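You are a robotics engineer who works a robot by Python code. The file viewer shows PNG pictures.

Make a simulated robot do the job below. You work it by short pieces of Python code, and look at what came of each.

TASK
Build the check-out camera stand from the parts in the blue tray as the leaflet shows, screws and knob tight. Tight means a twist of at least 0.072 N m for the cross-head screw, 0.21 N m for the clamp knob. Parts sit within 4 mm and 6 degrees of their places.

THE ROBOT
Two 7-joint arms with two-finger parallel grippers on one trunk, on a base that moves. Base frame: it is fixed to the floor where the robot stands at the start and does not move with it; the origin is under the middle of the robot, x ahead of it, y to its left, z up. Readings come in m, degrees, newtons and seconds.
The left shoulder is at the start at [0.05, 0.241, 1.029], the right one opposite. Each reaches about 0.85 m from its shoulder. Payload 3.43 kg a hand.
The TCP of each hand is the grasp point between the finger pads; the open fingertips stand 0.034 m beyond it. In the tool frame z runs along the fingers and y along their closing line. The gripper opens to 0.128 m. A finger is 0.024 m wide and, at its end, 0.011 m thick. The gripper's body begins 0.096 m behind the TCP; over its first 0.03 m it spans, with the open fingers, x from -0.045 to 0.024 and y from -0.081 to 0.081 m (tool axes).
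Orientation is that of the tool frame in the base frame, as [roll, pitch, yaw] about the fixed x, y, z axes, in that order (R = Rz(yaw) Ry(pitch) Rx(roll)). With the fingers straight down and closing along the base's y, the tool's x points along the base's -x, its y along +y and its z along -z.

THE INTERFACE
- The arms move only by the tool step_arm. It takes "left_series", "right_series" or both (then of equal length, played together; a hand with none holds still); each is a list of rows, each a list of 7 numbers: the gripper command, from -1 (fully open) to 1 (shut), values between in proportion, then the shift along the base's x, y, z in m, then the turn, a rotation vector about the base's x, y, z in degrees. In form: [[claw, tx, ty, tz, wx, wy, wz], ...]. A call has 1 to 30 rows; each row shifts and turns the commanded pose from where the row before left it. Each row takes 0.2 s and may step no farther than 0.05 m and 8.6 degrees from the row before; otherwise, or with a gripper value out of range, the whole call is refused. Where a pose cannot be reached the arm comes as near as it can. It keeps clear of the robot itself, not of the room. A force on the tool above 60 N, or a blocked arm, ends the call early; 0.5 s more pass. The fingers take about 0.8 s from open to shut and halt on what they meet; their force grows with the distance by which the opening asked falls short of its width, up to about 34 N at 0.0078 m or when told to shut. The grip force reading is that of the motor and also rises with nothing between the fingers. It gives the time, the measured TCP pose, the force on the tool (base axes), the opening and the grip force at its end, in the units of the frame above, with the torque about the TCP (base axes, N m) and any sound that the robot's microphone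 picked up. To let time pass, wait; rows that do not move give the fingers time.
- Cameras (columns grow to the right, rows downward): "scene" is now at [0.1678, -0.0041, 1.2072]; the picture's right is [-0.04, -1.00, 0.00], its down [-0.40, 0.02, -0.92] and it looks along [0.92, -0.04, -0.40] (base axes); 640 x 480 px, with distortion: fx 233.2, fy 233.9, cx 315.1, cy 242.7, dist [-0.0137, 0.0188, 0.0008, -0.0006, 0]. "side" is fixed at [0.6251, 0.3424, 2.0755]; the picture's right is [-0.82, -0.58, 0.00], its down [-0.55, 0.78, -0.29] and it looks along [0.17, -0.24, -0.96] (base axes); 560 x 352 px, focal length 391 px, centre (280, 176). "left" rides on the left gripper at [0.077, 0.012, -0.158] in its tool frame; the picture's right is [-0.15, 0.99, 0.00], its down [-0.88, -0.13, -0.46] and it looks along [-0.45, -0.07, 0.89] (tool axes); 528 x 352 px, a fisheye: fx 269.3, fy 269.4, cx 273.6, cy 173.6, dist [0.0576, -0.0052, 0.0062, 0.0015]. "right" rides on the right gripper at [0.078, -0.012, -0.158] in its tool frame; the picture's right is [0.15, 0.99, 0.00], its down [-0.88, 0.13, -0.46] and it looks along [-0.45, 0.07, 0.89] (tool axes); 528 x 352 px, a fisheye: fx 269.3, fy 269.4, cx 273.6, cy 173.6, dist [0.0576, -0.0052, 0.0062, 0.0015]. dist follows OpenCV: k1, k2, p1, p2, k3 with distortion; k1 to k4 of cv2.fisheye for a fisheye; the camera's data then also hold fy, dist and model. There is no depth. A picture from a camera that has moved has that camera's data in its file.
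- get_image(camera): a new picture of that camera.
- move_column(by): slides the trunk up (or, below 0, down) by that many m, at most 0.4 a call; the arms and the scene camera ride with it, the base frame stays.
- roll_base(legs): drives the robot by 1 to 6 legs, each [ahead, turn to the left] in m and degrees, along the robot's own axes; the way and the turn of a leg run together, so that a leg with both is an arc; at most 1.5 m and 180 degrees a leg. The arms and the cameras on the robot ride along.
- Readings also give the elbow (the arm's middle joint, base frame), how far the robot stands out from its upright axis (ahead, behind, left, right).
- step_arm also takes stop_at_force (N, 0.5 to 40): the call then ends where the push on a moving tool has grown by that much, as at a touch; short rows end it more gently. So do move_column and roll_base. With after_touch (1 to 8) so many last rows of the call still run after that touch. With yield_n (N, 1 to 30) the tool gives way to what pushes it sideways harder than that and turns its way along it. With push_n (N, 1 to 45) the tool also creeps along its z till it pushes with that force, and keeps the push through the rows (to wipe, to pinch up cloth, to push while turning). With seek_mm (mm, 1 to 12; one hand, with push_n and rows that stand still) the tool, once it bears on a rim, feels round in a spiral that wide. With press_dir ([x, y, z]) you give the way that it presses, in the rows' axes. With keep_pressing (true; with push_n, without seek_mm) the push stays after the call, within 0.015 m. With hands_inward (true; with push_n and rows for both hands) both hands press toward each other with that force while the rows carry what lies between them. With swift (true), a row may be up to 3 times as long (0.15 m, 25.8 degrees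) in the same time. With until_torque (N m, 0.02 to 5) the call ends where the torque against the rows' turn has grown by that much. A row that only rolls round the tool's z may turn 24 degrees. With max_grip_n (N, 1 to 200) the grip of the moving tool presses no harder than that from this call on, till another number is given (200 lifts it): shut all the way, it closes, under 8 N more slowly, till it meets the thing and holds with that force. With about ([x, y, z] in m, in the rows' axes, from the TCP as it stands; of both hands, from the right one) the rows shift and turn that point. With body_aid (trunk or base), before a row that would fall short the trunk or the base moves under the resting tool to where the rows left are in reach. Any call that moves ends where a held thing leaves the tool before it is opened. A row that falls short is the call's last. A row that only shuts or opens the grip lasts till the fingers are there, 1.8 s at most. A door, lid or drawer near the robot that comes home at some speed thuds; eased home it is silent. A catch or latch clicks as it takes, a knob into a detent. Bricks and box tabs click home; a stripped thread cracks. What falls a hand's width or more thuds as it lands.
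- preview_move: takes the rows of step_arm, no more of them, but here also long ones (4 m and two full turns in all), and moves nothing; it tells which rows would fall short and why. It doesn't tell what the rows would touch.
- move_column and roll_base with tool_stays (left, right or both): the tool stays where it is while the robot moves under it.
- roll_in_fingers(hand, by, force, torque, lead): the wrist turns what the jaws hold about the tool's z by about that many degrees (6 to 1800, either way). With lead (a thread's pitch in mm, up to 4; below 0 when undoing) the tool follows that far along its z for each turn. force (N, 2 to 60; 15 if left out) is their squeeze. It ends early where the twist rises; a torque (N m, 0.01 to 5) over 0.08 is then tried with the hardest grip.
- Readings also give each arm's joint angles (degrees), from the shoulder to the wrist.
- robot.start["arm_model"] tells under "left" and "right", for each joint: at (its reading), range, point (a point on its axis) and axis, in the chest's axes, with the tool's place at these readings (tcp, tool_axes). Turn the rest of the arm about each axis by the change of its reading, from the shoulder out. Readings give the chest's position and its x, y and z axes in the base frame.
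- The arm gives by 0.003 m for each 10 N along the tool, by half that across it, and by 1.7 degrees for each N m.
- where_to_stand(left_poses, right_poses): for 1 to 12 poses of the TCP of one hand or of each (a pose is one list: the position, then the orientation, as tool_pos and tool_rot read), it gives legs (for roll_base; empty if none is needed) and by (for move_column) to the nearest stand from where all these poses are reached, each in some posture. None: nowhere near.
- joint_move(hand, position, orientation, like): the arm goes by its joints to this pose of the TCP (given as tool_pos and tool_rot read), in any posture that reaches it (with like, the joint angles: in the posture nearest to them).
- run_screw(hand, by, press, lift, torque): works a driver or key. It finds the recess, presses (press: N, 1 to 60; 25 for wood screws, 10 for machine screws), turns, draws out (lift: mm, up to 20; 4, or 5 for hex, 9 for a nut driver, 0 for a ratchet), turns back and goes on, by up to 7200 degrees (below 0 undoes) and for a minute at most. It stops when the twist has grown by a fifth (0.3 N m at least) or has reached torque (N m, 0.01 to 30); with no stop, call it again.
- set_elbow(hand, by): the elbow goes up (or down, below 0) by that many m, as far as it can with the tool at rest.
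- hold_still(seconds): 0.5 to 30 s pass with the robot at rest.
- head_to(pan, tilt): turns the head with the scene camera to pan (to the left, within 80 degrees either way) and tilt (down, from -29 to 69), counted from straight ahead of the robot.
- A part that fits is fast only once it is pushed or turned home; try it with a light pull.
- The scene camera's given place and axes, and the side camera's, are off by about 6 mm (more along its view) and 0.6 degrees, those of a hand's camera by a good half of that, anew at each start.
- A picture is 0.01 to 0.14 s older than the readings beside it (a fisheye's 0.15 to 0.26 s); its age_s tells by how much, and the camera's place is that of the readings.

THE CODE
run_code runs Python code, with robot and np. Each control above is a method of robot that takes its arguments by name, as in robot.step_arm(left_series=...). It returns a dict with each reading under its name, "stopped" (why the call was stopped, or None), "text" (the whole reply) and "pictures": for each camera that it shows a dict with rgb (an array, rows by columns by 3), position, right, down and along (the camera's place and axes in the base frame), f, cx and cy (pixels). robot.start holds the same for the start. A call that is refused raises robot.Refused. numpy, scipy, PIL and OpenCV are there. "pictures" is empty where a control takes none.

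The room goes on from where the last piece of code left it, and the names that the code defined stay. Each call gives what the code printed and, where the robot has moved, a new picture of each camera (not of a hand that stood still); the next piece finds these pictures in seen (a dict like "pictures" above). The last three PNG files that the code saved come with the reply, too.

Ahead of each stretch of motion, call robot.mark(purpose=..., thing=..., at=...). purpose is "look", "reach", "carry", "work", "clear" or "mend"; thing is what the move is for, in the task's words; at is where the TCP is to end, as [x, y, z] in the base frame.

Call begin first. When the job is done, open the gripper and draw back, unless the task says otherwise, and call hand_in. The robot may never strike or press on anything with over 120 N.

Request:
begin()

```text
The code runs in /workdir/runs/start0.
t: 0.0
left_tool_pos: [0.3798, 0.2247, 1.1045]
left_tool_rot: [179.9, 0.1, -179.8]
left_wrist_force: [0.2, -0.3, 0.2]
left_wrist_torque: [-0.01, -0.01, -0.01]
left_finger_gap: 0.128
left_grasp_force: 0.0
left_joint angles: [136.1, 42.9, -93.8, 91.9, 126.8, -115.2, 56.4]
left_elbow: [0.2172, 0.4378, 1.2013]
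right_tool_pos: [0.4218, -0.1281, 1.1369]
right_tool_rot: [180.0, 0.0, -180.0]
right_wrist_force: [-0.5, -0.5, -0.2]
right_wrist_torque: [-0.01, 0.0, 0.0]
right_finger_gap: 0.128
right_grasp_force: 0.0
right_joint angles: [134.4, 22.5, -92.8, 71.5, -53.4, 115.2, -123.5]
right_elbow: [0.2605, -0.3423, 1.2326]
trunk travel left (down, up): [-0.2, 0.201]
robot x, y, heading: [-0.0039, -0.0009, 0.2]
stands out: [0.469, 0.28, 0.502, 0.405]
chest position: [-0.0007, -0.0007, 1.0283]
chest axes: [[1.0, 0.0, 0.0], [0.0, 1.0, 0.0], [0.0, 0.0, 1.0]]
head pan, tilt: [-2.4, 23.5]
at 0 s; pictures: scene, right, left, side
```

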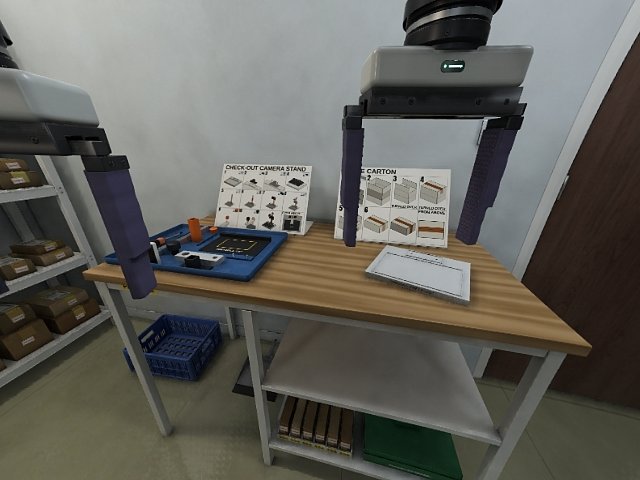

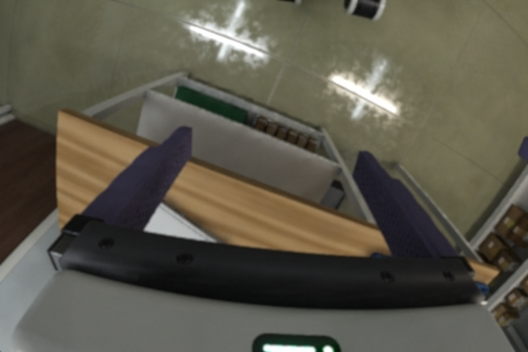

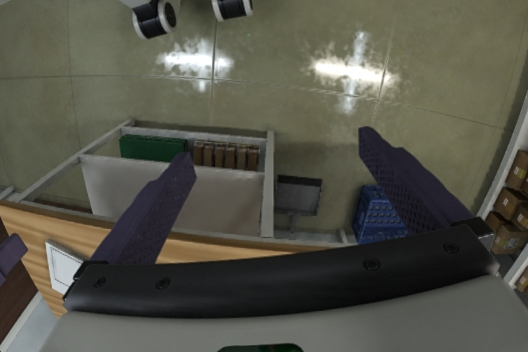

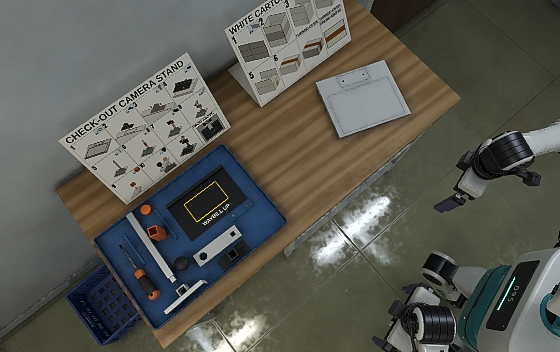

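```python
from PIL import Image
import cv2, json
print(robot.start.keys())
for k,v in robot.start.items():
    if k not in('pictures','text'): print(k, v)
for k,v in robot.start['pictures'].items():
    print(k,{a:b for a,b in v.items() if a!='rgb'})
def crop(img,box,s,name):
    x0,y0,x1,y1=box
    im=Image.fromarray(np.asarray(img)[y0:y1,x0:x1]).resize((int((x1-x0)*s),int((y1-y0)*s)),Image.LANCZOS); im.save(name)
P=robot.start['pictures']
crop(P['side']['rgb'],(40,40,310,340),4,'a.png')
crop(P['scene']['rgb'],(120,150,330,300),6,'b.png')
```

```text
dict_keys(['stopped', 'text', 't', 'left_tool_pos', 'left_tool_rot', 'left_wrist_force', 'left_wrist_torque', 'left_finger_gap', 'left_grasp_force', 'left_joint angles', 'left_elbow', 'right_tool_pos', 'right_tool_rot', 'right_wrist_force', 'right_wrist_torque', 'right_finger_gap', 'right_grasp_force', 'right_joint angles', 'right_elbow', 'trunk travel left (down, up)', 'robot x, y, heading', 'stands out', 'chest position', 'chest axes', 'head pan, tilt', 'pictures', 'arm_model'])
stopped None
t 0.0
left_tool_pos [0.3798, 0.2247, 1.1045]
left_tool_rot [179.9, 0.1, -179.8]
left_wrist_force [0.2, -0.3, 0.2]
left_wrist_torque [-0.01, -0.01, -0.01]
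left_finger_gap 0.128
left_grasp_force 0.0
left_joint angles [136.1, 42.9, -93.8, 91.9, 126.8, -115.2, 56.4]
left_elbow [0.2172, 0.4378, 1.2013]
right_tool_pos [0.4218, -0.1281, 1.1369]
right_tool_rot [180.0, 0.0, -180.0]
right_wrist_force [-0.5, -0.5, -0.2]
right_wrist_torque [-0.01, 0.0, 0.0]
right_finger_gap 0.128
right_grasp_force 0.0
right_joint angles [134.4, 22.5, -92.8, 71.5, -53.4, 115.2, -123.5]
right_elbow [0.2605, -0.3423, 1.2326]
trunk travel left (down, up) [-0.2, 0.201]
robot x, y, heading [-0.0039, -0.0009, 0.2]
stands out [0.469, 0.28, 0.502, 0.405]
chest position [-0.0007, -0.0007, 1.0283]
chest axes [[1.0, 0.0, 0.0], [0.0, 1.0, 0.0], [0.0, 0.0, 1.0]]
head pan, tilt [-2.4, 23.5]
arm_model {'left': {'at': [136.13, 42.91, -93.85, 91.87, 126.83, -115.17, 56.37], 'range': [[-66.0, 170.0], [-23.0, 147.0], [-147.0, 147.0], [2.0, 144.0], [-164.0, 164.0], [-115.0, 115.0], [-172.0, 172.0]], 'point': [[0.05, 0.1768, 0.0], [0.05, 0.2412, 0.0], [0.0972, 0.3045, 0.0491], [0.2177, 0.4376, 0.1725], [0.2764, 0.3785, 0.2243], [0.3789, 0.225, 0.3111], [0.3789, 0.2249, 0.2561]], 'axis': [[0.0, -1.0, 0.0], [-0.7209, 0.0, 0.693], [-0.5076, -0.6809, -0.528], [0.6876, 0.0491, -0.7244], [-0.5023, 0.7526, -0.4258], [-0.8318, -0.5551, 0.0003], [-0.0001, 0.0006, 1.0]], 'slides': [False, False, False, False, False, False, False], 'tcp': [0.3789, 0.2248, 0.0751], 'tool_axes': [[-1.0, -0.0015, -0.0001], [-0.0015, 1.0, -0.0006], [0.0001, -0.0006, -1.0]]}, 'right': {'at': [134.41, 22.47, -92.77, 71.53, -53.36, 115.16, -123.53], 'range': [[-66.0, 170.0], [-23.0, 147.0], [-147.0, 147.0], [2.0, 144.0], [-164.0, 164.0], [-115.0, 115.0], [-172.0, 172.0]], 'point': [[0.05, -0.1767, 0.0], [0.05, -0.2411, 0.0], [0.1114, -0.2767, 0.0601], [0.2608, -0.3412, 0.2051], [0.3194, -0.2818, 0.2567], [0.4213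, -0.1279, 0.3435], [0.4213, -0.1279, 0.2885]], 'axis': [[0.0, -1.0, 0.0], [0.6997, 0.0, -0.7144], [0.6602, -0.3822, 0.6466], [-0.6857, 0.0447, 0.7265], [0.4999, 0.7544, 0.4254], [-0.8337, 0.5522, 0.0005], [-0.0003, 0.0005, -1.0]], 'slides': [False, False, False, False, False, False, False], 'tcp': [0.4213, -0.1278, 0.1075], 'tool_axes': [[-1.0, -0.0003, 0.0003], [-0.0003, 1.0, 0.0005], [-0.0003, 0.0005, -1.0]]}}
scene {'position': array([ 0.1678, -0.0041,  1.2072]), 'right': array([-0.0422, -0.9991,  0.    ]), 'down': array([-0.3981,  0.0168, -0.9172]), 'along': array([ 0.9164, -0.0387, -0.3985]), 'f': 233.2, 'cx': 315.1, 'cy': 242.7, 'fy': 233.9, 'dist': array([-0.0137,  0.0188,  0.0008, -0.0006,  0.    ]), 'model': 'radial', 'age_s': 0.024}
right {'position': array([ 0.342 , -0.1405,  1.295 ]), 'right': array([-1.461e-01,  9.893e-01,  9.000e-04]), 'down': array([0.8804, 0.1297, 0.456 ]), 'along': array([ 0.451 ,  0.0675, -0.8899]), 'f': 269.3, 'cx': 273.6, 'cy': 173.6, 'fy': 269.4, 'dist': array([ 0.0576, -0.0052,  0.0062,  0.0015]), 'model': 'fisheye', 'age_s': 0.186}
left {'position': array([0.3002, 0.2356, 1.2612]), 'right': array([ 1.461e-01,  9.892e-01, -5.000e-04]), 'down': array([ 0.8804, -0.1298,  0.4562]), 'along': array([ 0.4512, -0.0671, -0.8899]), 'f': 269.3, 'cx': 273.6, 'cy': 173.6, 'fy': 269.4, 'dist': array([ 0.0576, -0.0052,  0.0062,  0.0015]), 'model': 'fisheye', 'age_s': 0.19}
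side {'position': array([0.6251, 0.3424, 2.0755]), 'right': array([-0.8167, -0.577 ,  0.    ]), 'down': array([-0.552 ,  0.7814, -0.2911]), 'along': array([ 0.1679, -0.2377, -0.9567]), 'f': 391.4, 'cx': 280.0, 'cy': 176.0, 'age_s': 0.081}
at 0 s; pictures: a.png, b.png
```

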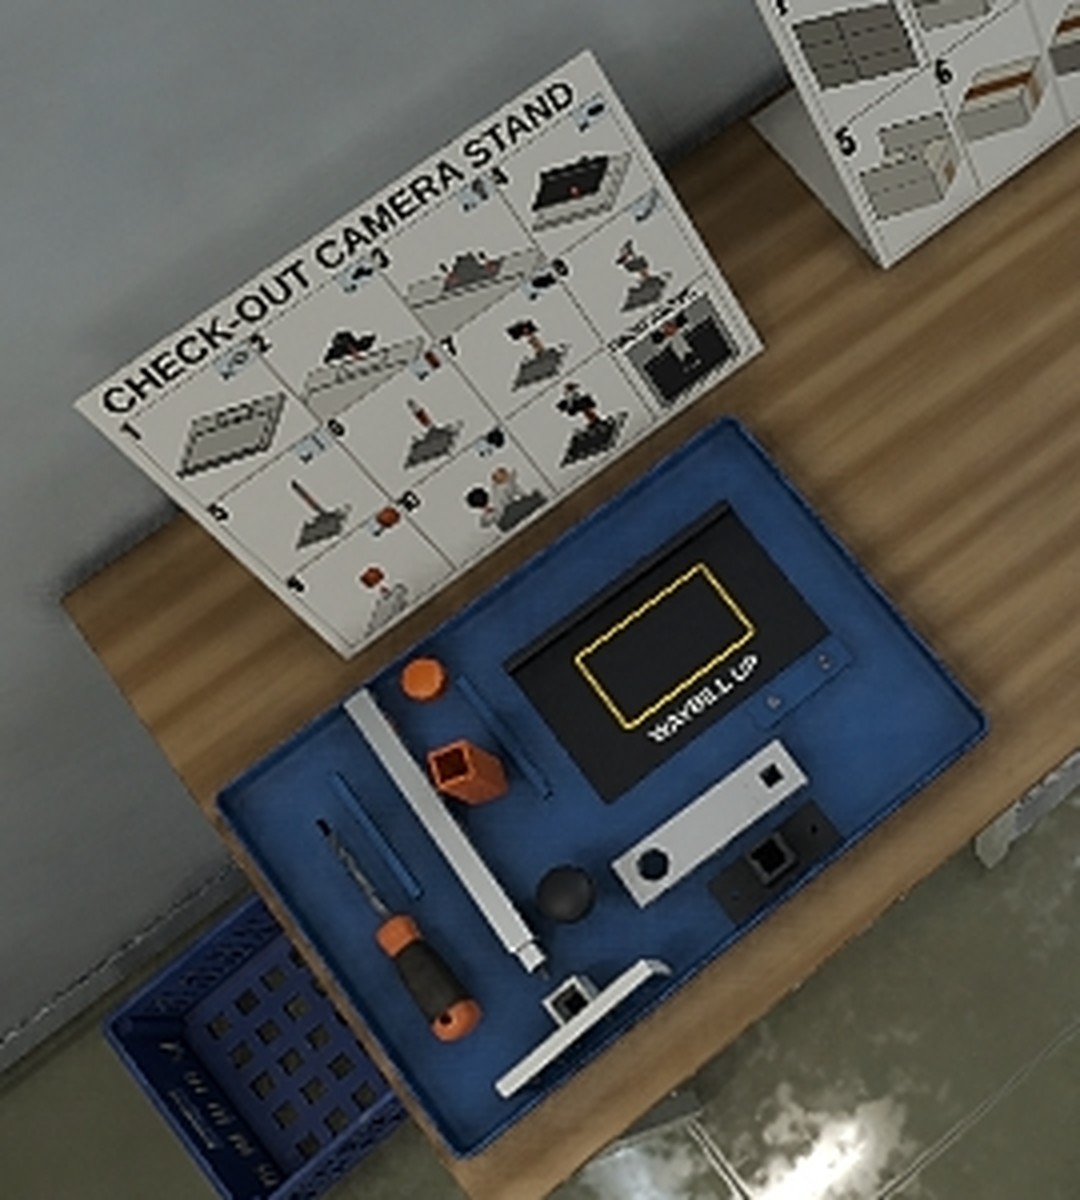

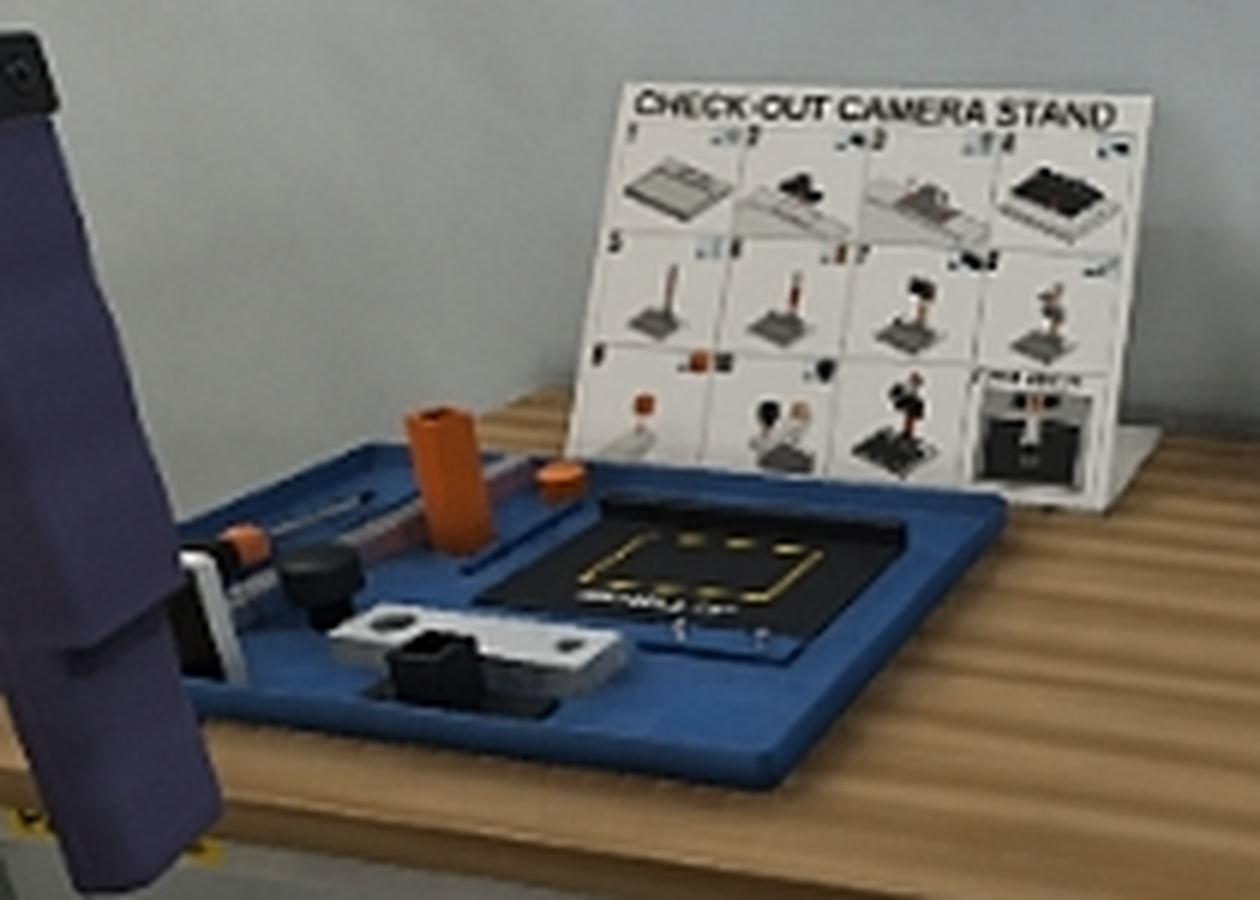

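```python
from scipy.spatial.transform import Rotation as Rot
from scipy.optimize import least_squares
def ray(c,u,v):
    fx=c['f'];fy=c.get('fy',fx)
    K=np.array([[fx,0,c['cx']],[0,fy,c['cy']],[0,0,1.]])
    m=c.get('model')
    pt=np.array([[[u,v]]],float)
    if m=='fisheye': x,y=cv2.fisheye.undistortPoints(pt,K,np.array(c['dist'],float))[0,0]
    elif m=='radial': x,y=cv2.undistortPoints(pt,K,np.array(c['dist'],float))[0,0]
    else: x,y=(u-c['cx'])/fx,(v-c['cy'])/fy
    d=x*np.array(c['right'])+y*np.array(c['down'])+np.array(c['along'])
    return np.array(c['position'],float),d/np.linalg.norm(d)
def proj(c,p):
    p=np.atleast_2d(np.array(p,float))-np.array(c['position'])
    q=np.stack([p@np.array(c['right']),p@np.array(c['down']),p@np.array(c['along'])],1)
    fx=c['f'];fy=c.get('fy',fx);m=c.get('model')
    if m=='fisheye':
        r=np.hypot(q[:,0],q[:,1])+1e-12;th=np.arctan2(r,q[:,2]);k=c['dist']
        td=th*(1+k[0]*th**2+k[1]*th**4+k[2]*th**6+k[3]*th**8)
        x=td*q[:,0]/r;y=td*q[:,1]/r
    else:
        x=q[:,0]/q[:,2];y=q[:,1]/q[:,2]
        if m=='radial':
            k1,k2,p1,p2,k3=c['dist'];r2=x*x+y*y;g=1+k1*r2+k2*r2*r2+k3*r2**3
            x,y=x*g+2*p1*x*y+p2*(r2+2*x*x),y*g+p1*(r2+2*y*y)+2*p2*x*y
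    return np.stack([fx*x+c['cx'],fy*y+c['cy']],1).squeeze()
def tri(obs):
    A=np.zeros((3,3));b=np.zeros(3);rs=[]
    for c,u,v in obs:
        o,d=ray(c,u,v);M=np.eye(3)-np.outer(d,d);A+=M;b+=M@o;rs.append((o,M))
    p=np.linalg.solve(A,b)
    return p,[round(float(np.linalg.norm(M@(p-o))),4) for o,M in rs]
def onz(c,u,v,z):
    o,d=ray(c,u,v);return o+d*(z-o[2])/d[2]
np.set_printoptions(precision=4,suppress=True,linewidth=160)
P0=P
sc,sd=P['scene'],P['side']
pts={'table FR':((590,346),(461,96)),'table FL':((83,273),(163,347)),'tray FR':((248,277),(286,221)),'tray BR':((287,233),(222,144.5)),'tray BL':((182,224.5),(94,240)),
'leaf TL':((224.3,163.7),(59,140.5)),'leaf TR':((312.3,165.7),(186.5,52.5)),'leaf BR':((304.5,235.5),(230.7,126.5)),'base FL':((365,272),(339,138)),'base FR':((470,302),(411,113)),'base BL':((386,246),(315,83)),'base BR':((470,264),(384,59))}
for k,(a,b) in pts.items(): print(k,*tri([(sc,*a),(sd,*b)]))
crop(sd['rgb'],(300,40,430,160),7,'a.png')
crop(sc['rgb'],(350,230,490,320),7,'b.png')
```

```text
table FR [ 0.4945 -0.5698  0.8344] [0.0062, 0.0062]
table FL [0.8142 0.6623 0.8422] [0.0078, 0.0078]
tray FR [0.7359 0.1549 0.8613] [0.005, 0.005]
tray BR [1.0552 0.0684 0.8677] [0.0043, 0.0043]
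tray BL [1.1825 0.5445 0.8674] [0.0053, 0.0053]
leaf TL [1.3251 0.365  1.1133] [0.0052, 0.0052]
leaf TR [ 1.2227 -0.0398  1.112 ] [0.0035, 0.0035]
leaf BR [ 1.0784 -0.0037  0.8471] [0.006, 0.006]
base FL [ 0.7541 -0.179   0.8575] [0.0038, 0.0038]
base FR [ 0.6044 -0.3972  0.8583] [0.0045, 0.0045]
base BL [ 0.9354 -0.3026  0.8578] [0.0059, 0.0059]
base BR [ 0.7893 -0.5243  0.8578] [0.0068, 0.0068]
at 0 s; pictures: a.png, b.png
```

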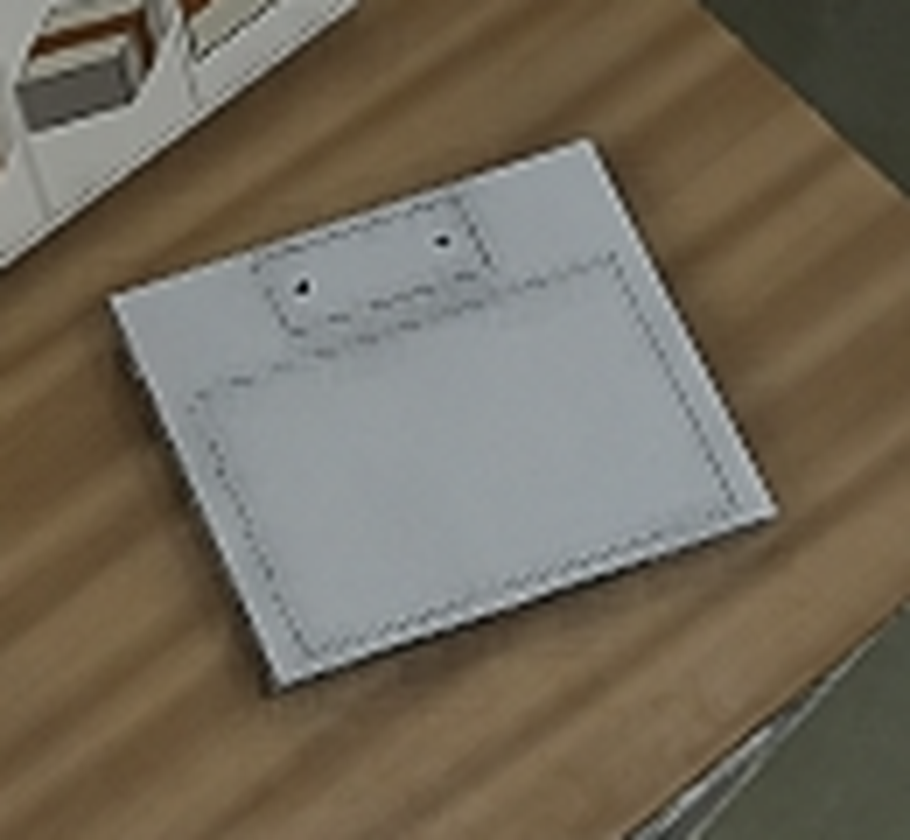

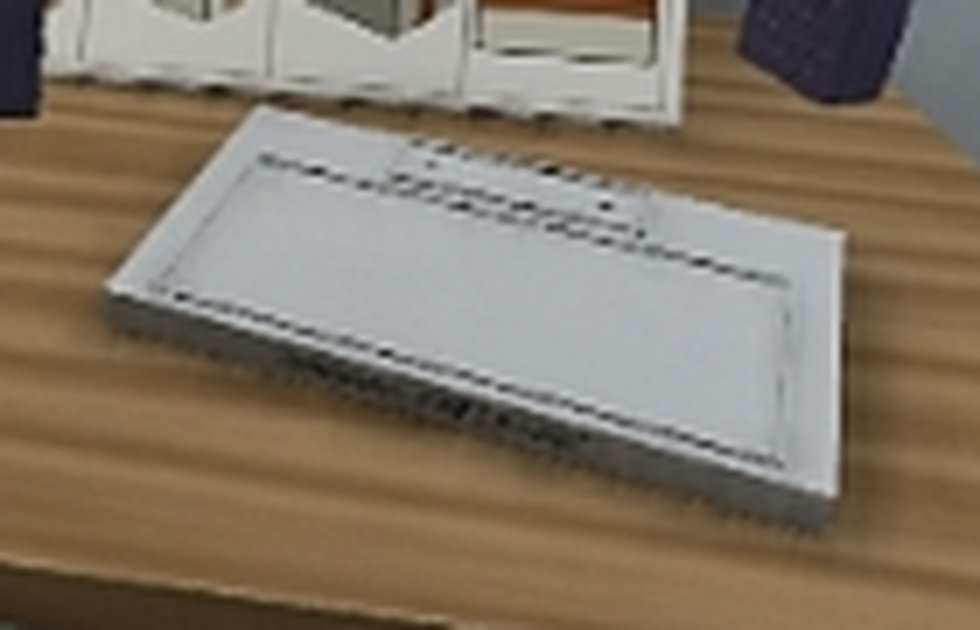

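```python
L,Rr=P['left'],P['right']
for uv in [(150,38),(160,20),(232,18),(232,5)]: print(uv,onz(L,*uv,0.0),onz(L,*uv,0.06),onz(L,*uv,0.12))
for uv in [(365,18),(285,2)]: print(uv,onz(Rr,*uv,0.0),onz(Rr,*uv,0.06))
for uv in [(440,262),(413,292),(436,268)]: print(uv,onz(sd,*uv,0.1),onz(sd,*uv,0.2))
U=np.array([0.968,-0.251,0]);W=np.array([0.251,0.968,0])
def down(yaw): return [180,0,180+yaw]
for nm,p in dict(holes=[0.85,-0.40,0.87],top=[0.85,-0.40,1.2],knob=[1.08,0.36,0.88],driver=[0.95,0.57,0.87],foot=[0.8,0.28,0.87]).items():
    for h in('left','right'):
        try:
            r=robot.where_to_stand(**{h+'_poses':[p+down(-15)]})
            print(nm,h,r['text'])
        except Exception as e: print(nm,h,e)
crop(sd['rgb'],(370,110,560,352),4,'a.png')
crop(L['rgb'],(0,0,528,352),2,'b.png')
crop(sc['rgb'],(60,240,600,480),2,'c.png')
```

```text
(150, 38) [ 0.152  -0.3264  0.    ] [ 0.159  -0.2997  0.06  ] [ 0.1661 -0.2729  0.12  ]
(160, 20) [ 0.083  -0.2583  0.    ] [ 0.0933 -0.2348  0.06  ] [ 0.1037 -0.2113  0.12  ]
(232, 18) [0.152  0.0718 0.    ] [0.159  0.0796 0.06  ] [0.1661 0.0874 0.12  ]
(232, 5) [0.0942 0.0816 0.    ] [0.104  0.0889 0.06  ] [0.1138 0.0962 0.12  ]
(365, 18) [0.1379 0.2575 0.    ] [0.1474 0.2391 0.06  ]
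(285, 2) [ 0.1408 -0.1176  0.    ] [ 0.1501 -0.1187  0.06  ]
(440, 262) [ 0.0691 -0.2419  0.1   ] [ 0.0973 -0.2123  0.2   ]
(413, 292) [ 0.1076 -0.0406  0.1   ] [ 0.1338 -0.0212  0.2   ]
(436, 268) [ 0.0713 -0.2049  0.1   ] [ 0.0994 -0.1772  0.2   ]
holes left legs: [[0.0, -63.4], [0.5031, 0.0], [0.0, 33.4]]
by: 0.0
holes right legs: [[0.3, 0.0], [0.0, 15.0]]
by: 0.0
top left legs: [[0.0, -53.1], [0.375, 0.0], [0.0, -6.9]]
by: 0.2
top right legs: [[0.0, -26.6], [0.3354, 0.0], [0.0, 41.6]]
by: 0.2
knob left legs: [[0.0, 31.0], [0.4373, 0.0], [0.0, -91.0]]
by: 0.0
knob right legs: [[0.0, 40.6], [0.6915, 0.0], [0.0, -25.6]]
by: 0.0
driver left legs: [[0.0, 31.0], [0.4373, 0.0], [0.0, -46.0]]
by: 0.0
driver right legs: [[0.0, 45.0], [0.7425, 0.0], [0.0, -45.0]]
by: 0.0
foot left legs: [[0.3, 0.0]]
by: 0.0
foot right legs: [[0.0, 31.0], [0.4373, 0.0], [0.0, -31.0]]
by: 0.0
at 0 s; pictures: scene, side, a.png, b.png, c.png
```

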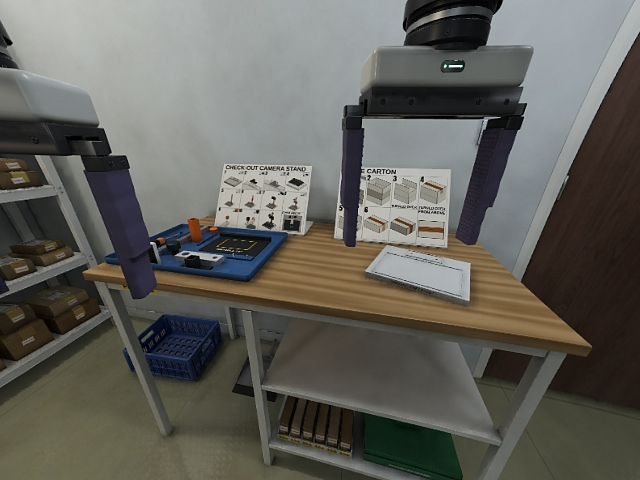

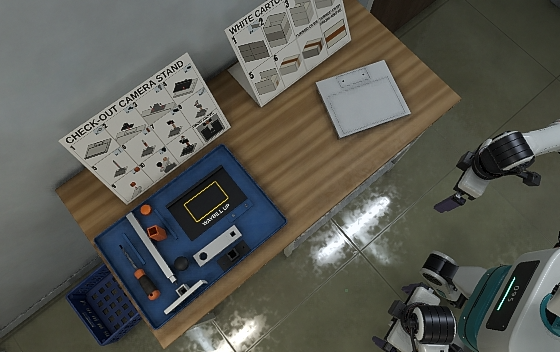

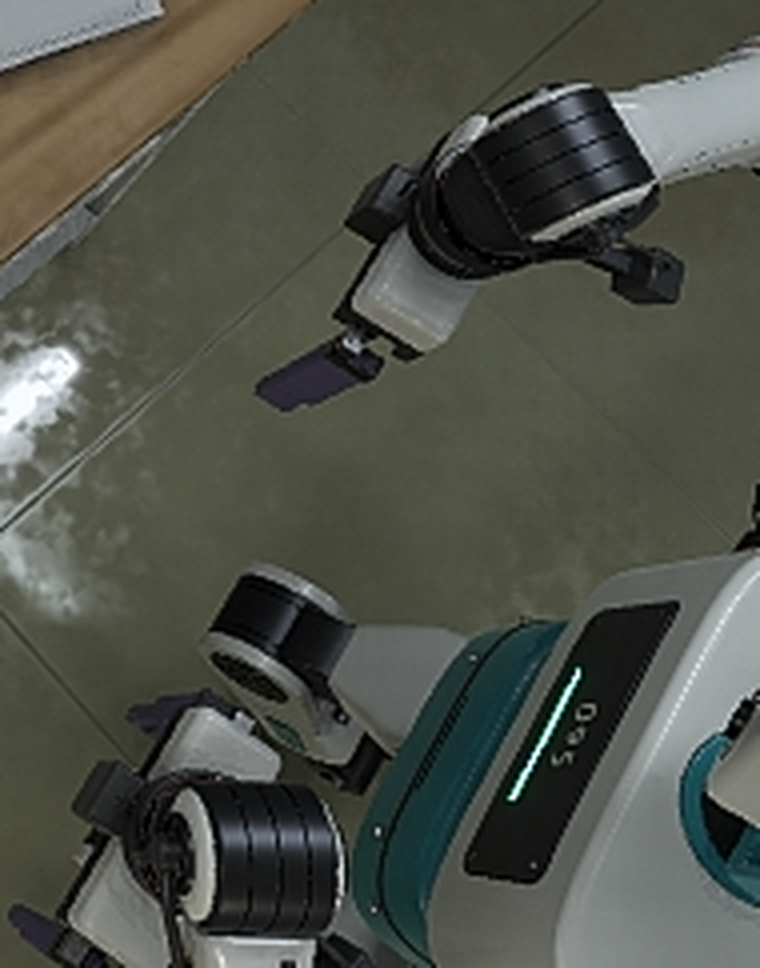

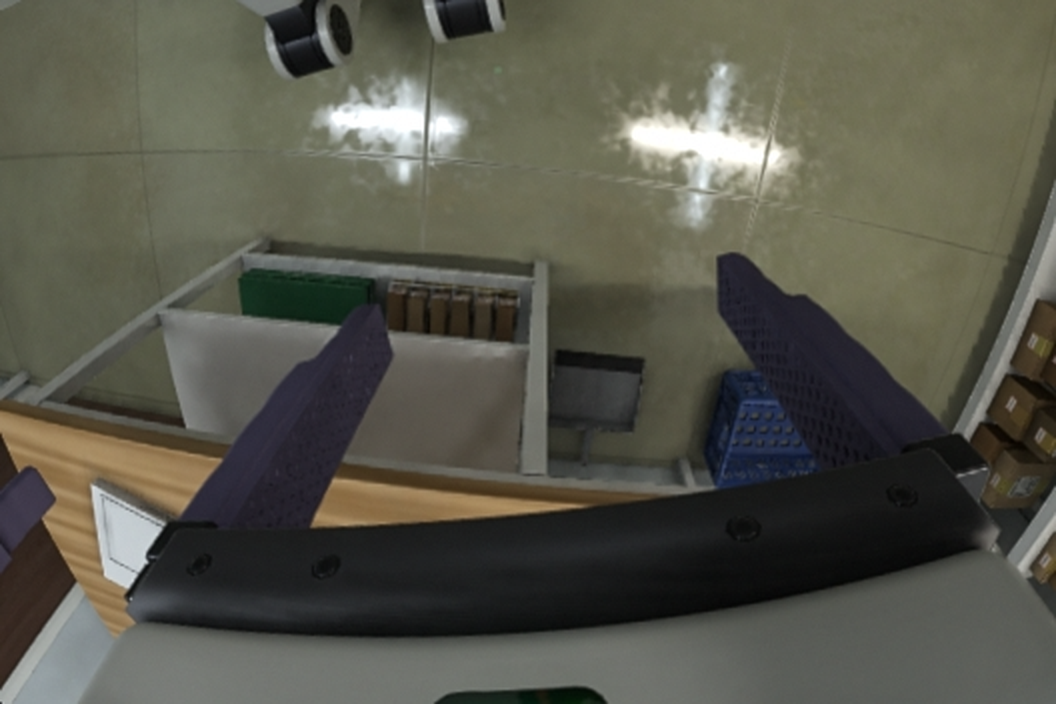

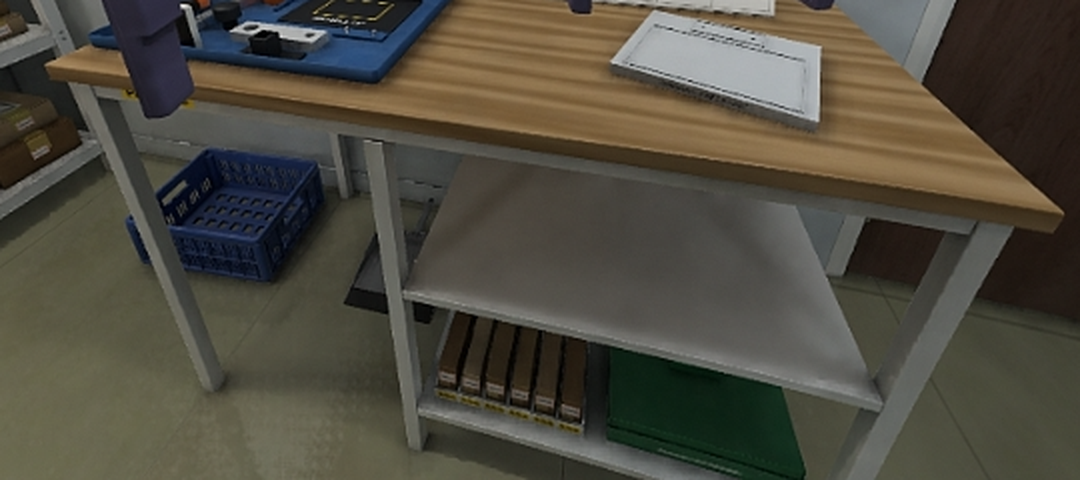

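```python
def tw(p): p=np.array(p);return np.array([p@U,p@W,p[2]])
print('rknee',tri([(L,153,20),(sd,440,268)]))
print('lknee',tri([(L,232,8),(Rr,365,6)]))
print('mid leg foot',tw(onz(sc,268,464,0)),tw(onz(L,271,131,0)))
print('left leg foot',tw(onz(sc,167,435,0)))
print('shelf',tw(tri([(sc,262,385),(L,264,174)])[0]),tw(tri([(sc,500,444),(L,80,156)])[0]))
def sa(x,y): return (40+(x+.5)/4-.5,40+(y+.5)/4-.5)
parts=dict(foot=(770,858,.875),screw1=(773,702,.86),screw2=(824,662,.86),mat=(665,648,.85),arm=(710,820,.865),dome=(565,893,.895),disp=(570,1003,.9),colA=(358,700,.865),colB=(535,960,.865),sleeve=(450,763,.93),oknob=(423,678,.87),drvtip=(322,823,.86),drvend=(462,1035,.87))
for k,(x,y,z) in parts.items():
    p=onz(sd,*sa(x,y),z);print(k,p,tw(p))
for uv in[(343,81.1),(363.2,74.4)]: p=onz(sd,*uv,.858);print(p,tw(p))
```

```text
rknee (array([ 0.1402, -0.1334,  0.3854]), [0.0032, 0.0032])
lknee (array([0.165 , 0.1281, 0.3969]), [0.0031, 0.0031])
mid leg foot [0.6309 0.3347 0.    ] [ 0.6426  0.3341 -0.    ]
left leg foot [0.6351 0.8175 0.    ]
shelf [0.6329 0.3156 0.4776] [ 0.626  -0.3651  0.4783]
foot [0.8116 0.3292 0.875 ] [0.703  0.5224 0.875 ]
screw1 [0.8853 0.2313 0.86  ] [0.7989 0.4461 0.86  ]
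screw2 [0.8718 0.1823 0.86  ] [0.7981 0.3953 0.86  ]
mat [0.9848 0.2454 0.85  ] [0.8917 0.4847 0.85  ]
arm [0.8681 0.3328 0.865 ] [0.7568 0.54   0.865 ]
dome [0.9166 0.437  0.895 ] [0.7776 0.6531 0.895 ]
disp [0.863  0.4946 0.9   ] [0.7112 0.6954 0.9   ]
colA [1.1512 0.4184 0.865 ] [1.0093 0.6939 0.865 ]
colB [0.9111 0.4904 0.865 ] [0.7589 0.7034 0.865 ]
sleeve [1.0364 0.4106 0.93  ] [0.9002 0.6576 0.93  ]
oknob [1.119  0.3754 0.87  ] [0.989  0.6443 0.87  ]
drvtip [1.1117 0.5069 0.86  ] [0.9489 0.7698 0.86  ]
drvend [0.9195 0.5618 0.87  ] [0.7491 0.7746 0.87  ]
[ 0.8591 -0.3721  0.858 ] [ 0.925  -0.1446  0.858 ]
[ 0.8152 -0.4358  0.858 ] [ 0.8985 -0.2172  0.858 ]
at 0 s; pictures: none, as the robot has not moved
```

```python
def sim_legs(x,y,h,legs):
    h=np.radians(h)
    for d,t in legs:
        t=np.radians(t)
        if abs(t)<1e-9: x+=d*np.cos(h);y+=d*np.sin(h)
        else: x+=d/t*(np.sin(h+t)-np.sin(h));y+=-d/t*(np.cos(h+t)-np.cos(h))
        h+=t
    return np.array([x,y,np.degrees(h)])
tgt=0.36*U+0.34*W
def f(a): 
    e=sim_legs(-0.0039,-0.0009,0.2,[(a[0],a[1]),(a[2],-14.7-a[1])])
    return [e[0]-tgt[0],e[1]-tgt[1],(a[0]-0.2)*0.1]
s=least_squares(f,[.2,50,.3]).x
legs=[[s[0],s[1]],[s[2],-14.7-s[1]]];print(legs,tgt)
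robot.mark(purpose='reach',thing='work table with the blue tray and the base plate',at=[0.84,0.35,1.10])
r=robot.roll_base(legs=[[float(a),float(b)] for a,b in legs]);print(r['text'])
```

```text
[[np.float64(0.20000000000000004), np.float64(66.14655784514298)], [np.float64(0.3382999827524036), np.float64(-80.84655784514298)]] [0.4338 0.2388 0.    ]
t: 10.9
left_tool_pos: [0.8476, 0.3683, 1.1036]
left_tool_rot: [-180.0, 0.0, 166.6]
left_wrist_force: [-0.3, 0.1, -0.1]
left_wrist_torque: [-0.01, 0.0, -0.01]
left_finger_gap: 0.128
left_grasp_force: 0.1
left_joint angles: [136.0, 43.0, -93.7, 92.0, 126.8, -115.2, 56.4]
left_elbow: [0.7428, 0.6116, 1.2013]
right_tool_pos: [0.8068, 0.0129, 1.1348]
right_tool_rot: [-180.0, 0.0, 166.4]
right_wrist_force: [0.1, -0.2, 0.0]
right_wrist_torque: [0.0, -0.02, -0.01]
right_finger_gap: 0.128
right_grasp_force: 0.1
right_joint angles: [134.3, 22.5, -92.6, 71.5, -53.5, 115.2, -123.5]
right_elbow: [0.5997, -0.1575, 1.2345]
trunk travel left (down, up): [-0.2, 0.201]
robot x, y, heading: [0.4301, 0.2392, -13.5]
stands out: [0.469, 0.28, 0.502, 0.405]
chest position: [0.4265, 0.2381, 1.0287]
chest axes: [[0.9719, -0.2356, 0.0], [0.2356, 0.9719, 0.0], [0.0, 0.0, 1.0]]
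head pan, tilt: [-2.4, 23.5]
stops so far: 1
stopped in leg 2: the robot was blocked (the scanner: something stands in the base's way); the commanded pose is now the measured one
at 11 s; pictures: scene, right, left, side
```

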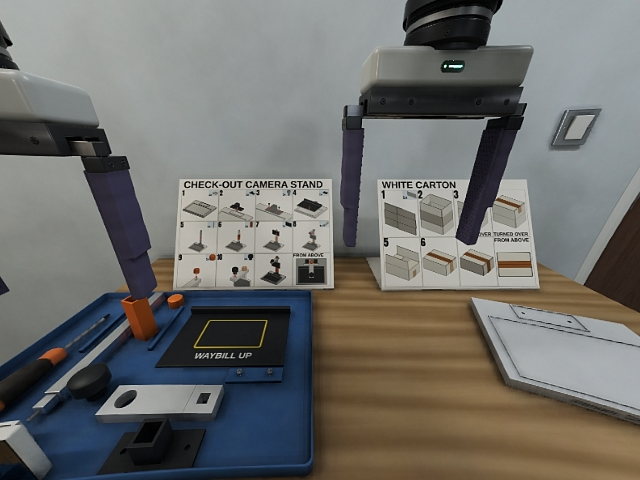

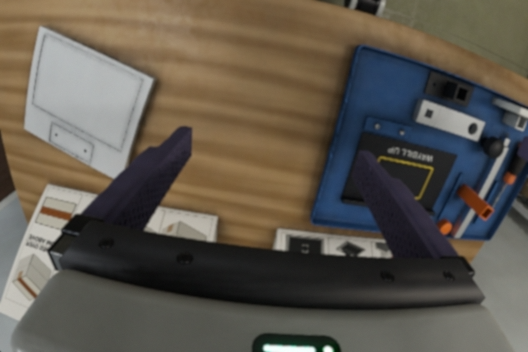

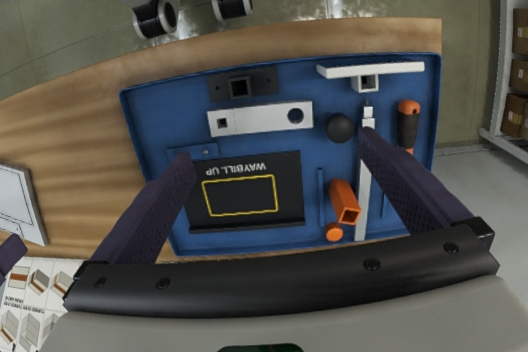

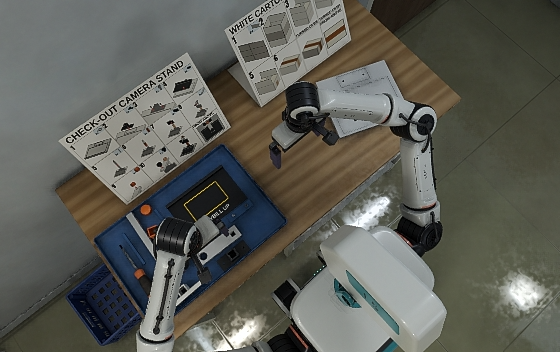

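```python
def grab(cam,n=1):
    out=None;acc=0
    for i in range(n):
        r=robot.get_image(camera=cam);c=r['pictures'][cam];acc=acc+c['rgb'].astype(float)
    c=dict(c);c['rgb']=np.clip(acc/n+.5,0,255).astype(np.uint8);return c
S1={k:grab(k,6) for k in('scene','left','right','side')}
crop(S1['scene']['rgb'],(170,172,340,295),8,'a.png')
crop(S1['scene']['rgb'],(0,285,320,480),4.5,'b.png')
crop(S1['left']['rgb'],(150,45,450,260),5,'c.png')
```

```text
at 11 s; pictures: a.png, b.png, c.png
```

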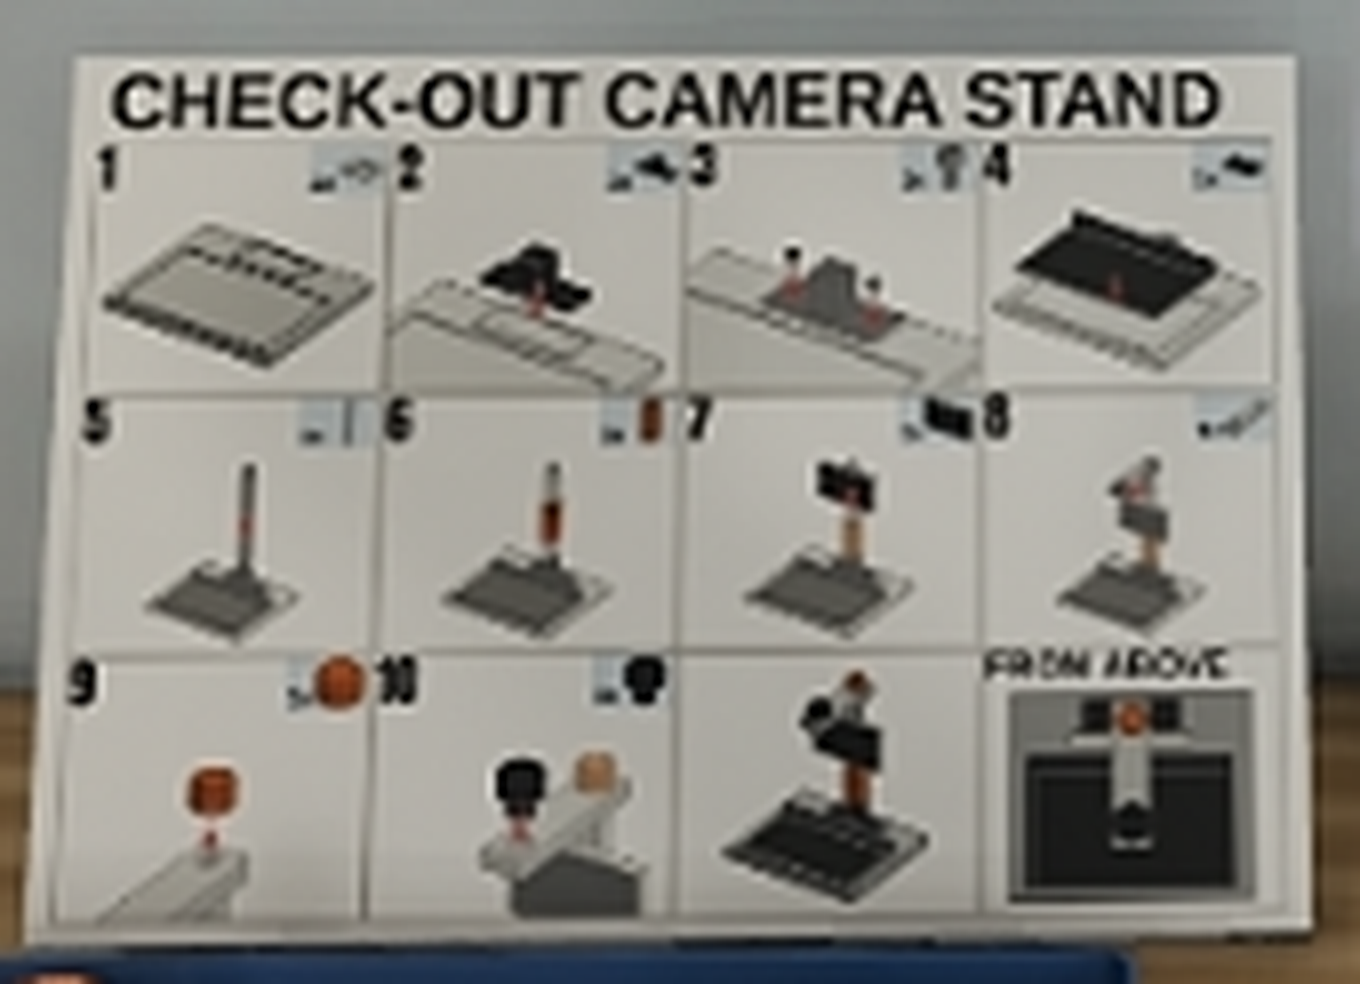

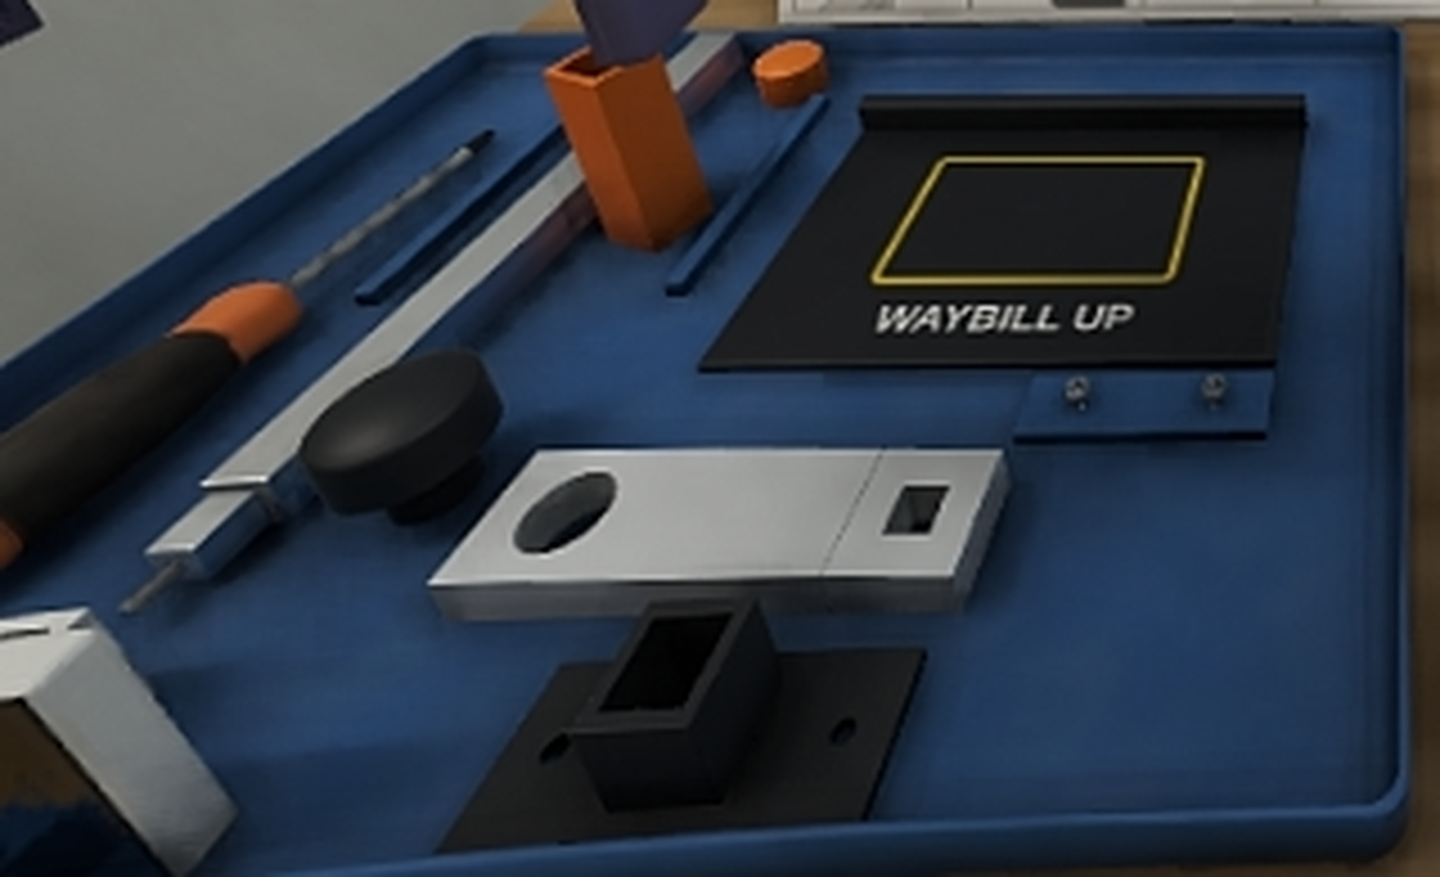

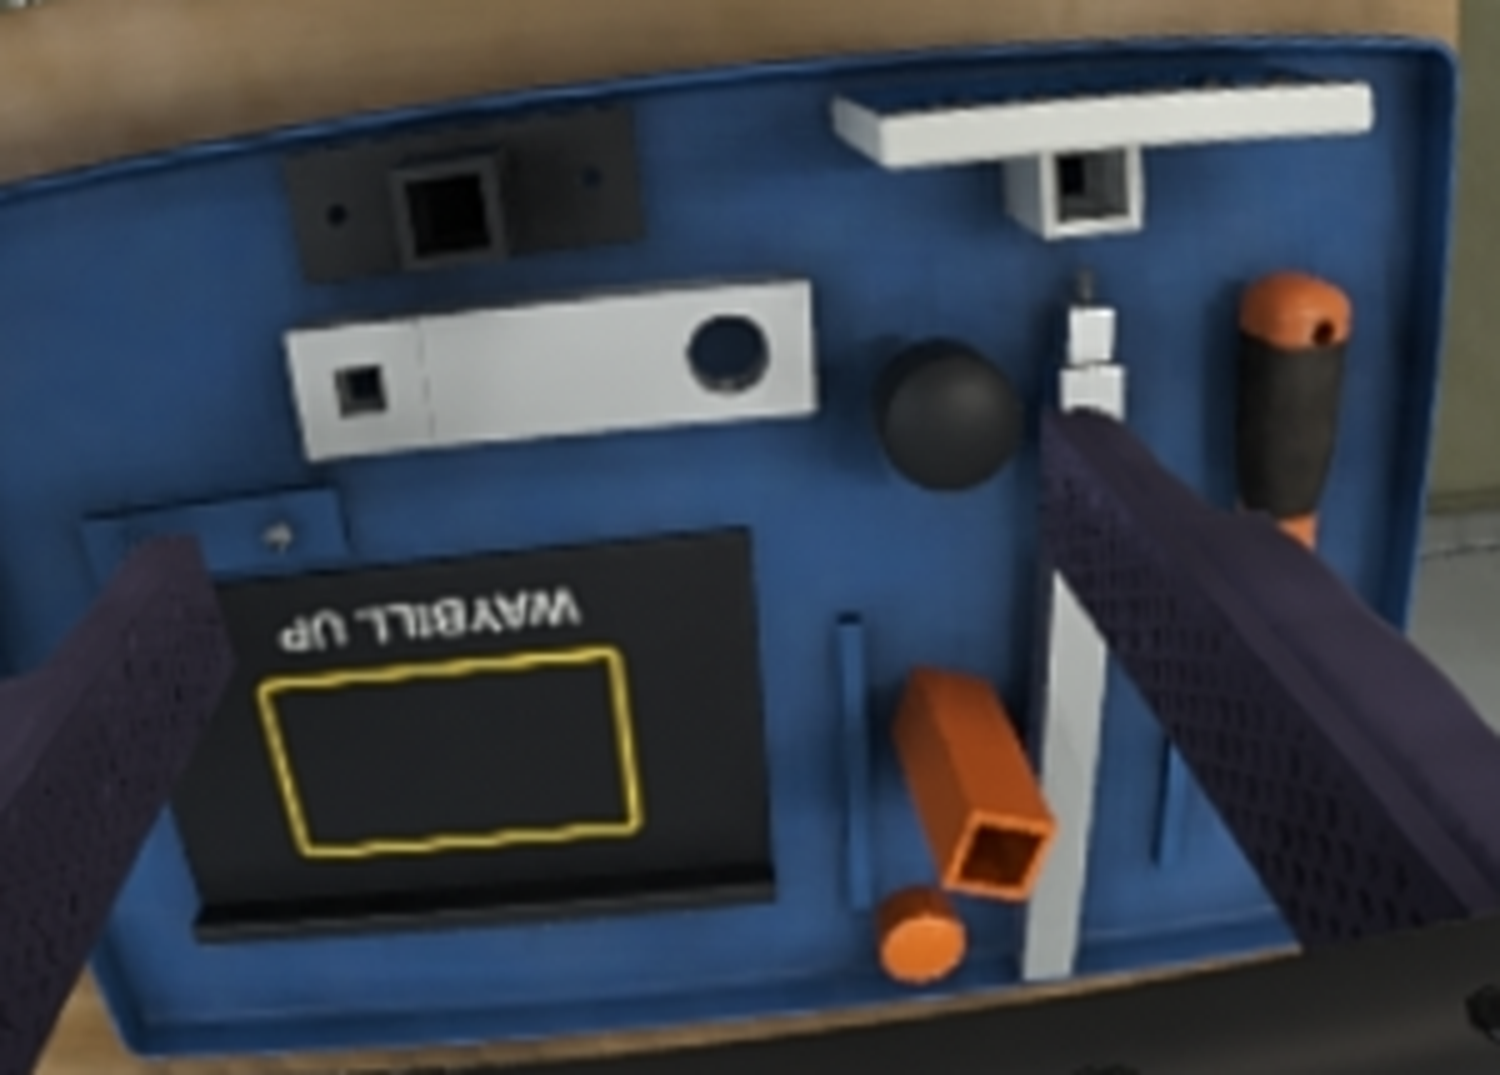

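```python
from PIL import ImageDraw
def zoom(c,box,s,name,step=10,marks=None,gamma=1.0,lines=None):
    x0,y0,x1,y1=[int(v) for v in box]
    img=c['rgb']
    if gamma!=1: img=(255*(img/255.)**gamma).astype(np.uint8)
    im=Image.fromarray(img).crop((x0,y0,x1,y1)).resize((int((x1-x0)*s),int((y1-y0)*s)),Image.BICUBIC)
    d=ImageDraw.Draw(im)
    T=lambda u,v:((u-x0+.5)*s,(v-y0+.5)*s)
    if step:
        for x in range((x0//step+1)*step,x1,step):
            X=T(x,0)[0];d.line([X,0,X,8],fill=(255,255,0));d.text((X-8,9),str(x),fill=(255,255,0))
        for y in range((y0//step+1)*step,y1,step):
            Y=T(0,y)[1];d.line([0,Y,8,Y],fill=(255,255,0));d.text((10,Y-5),str(y),fill=(255,255,0))
    if marks is not None:
        for u,v in np.atleast_2d(marks):
            X,Y=T(u,v);d.line([X-5,Y,X+5,Y],fill=(255,0,0));d.line([X,Y-5,X,Y+5],fill=(255,0,0))
    if lines is not None:
        for ln in lines: d.line([T(u,v) for u,v in ln],fill=(0,255,0))
    if name: im.save(name)
    return im
def unz(box,s):
    return lambda X,Y:(box[0]+X/s-.5,box[1]+Y/s-.5)
zoom(S1['scene'],(455,285,640,435),7,'a.png')
zoom(S1['right'],(10,15,170,190),7,'b.png')
zoom(S1['right'],(300,30,528,245),6,'c.png')
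```

```text
at 11 s; pictures: a.png, b.png, c.png
```

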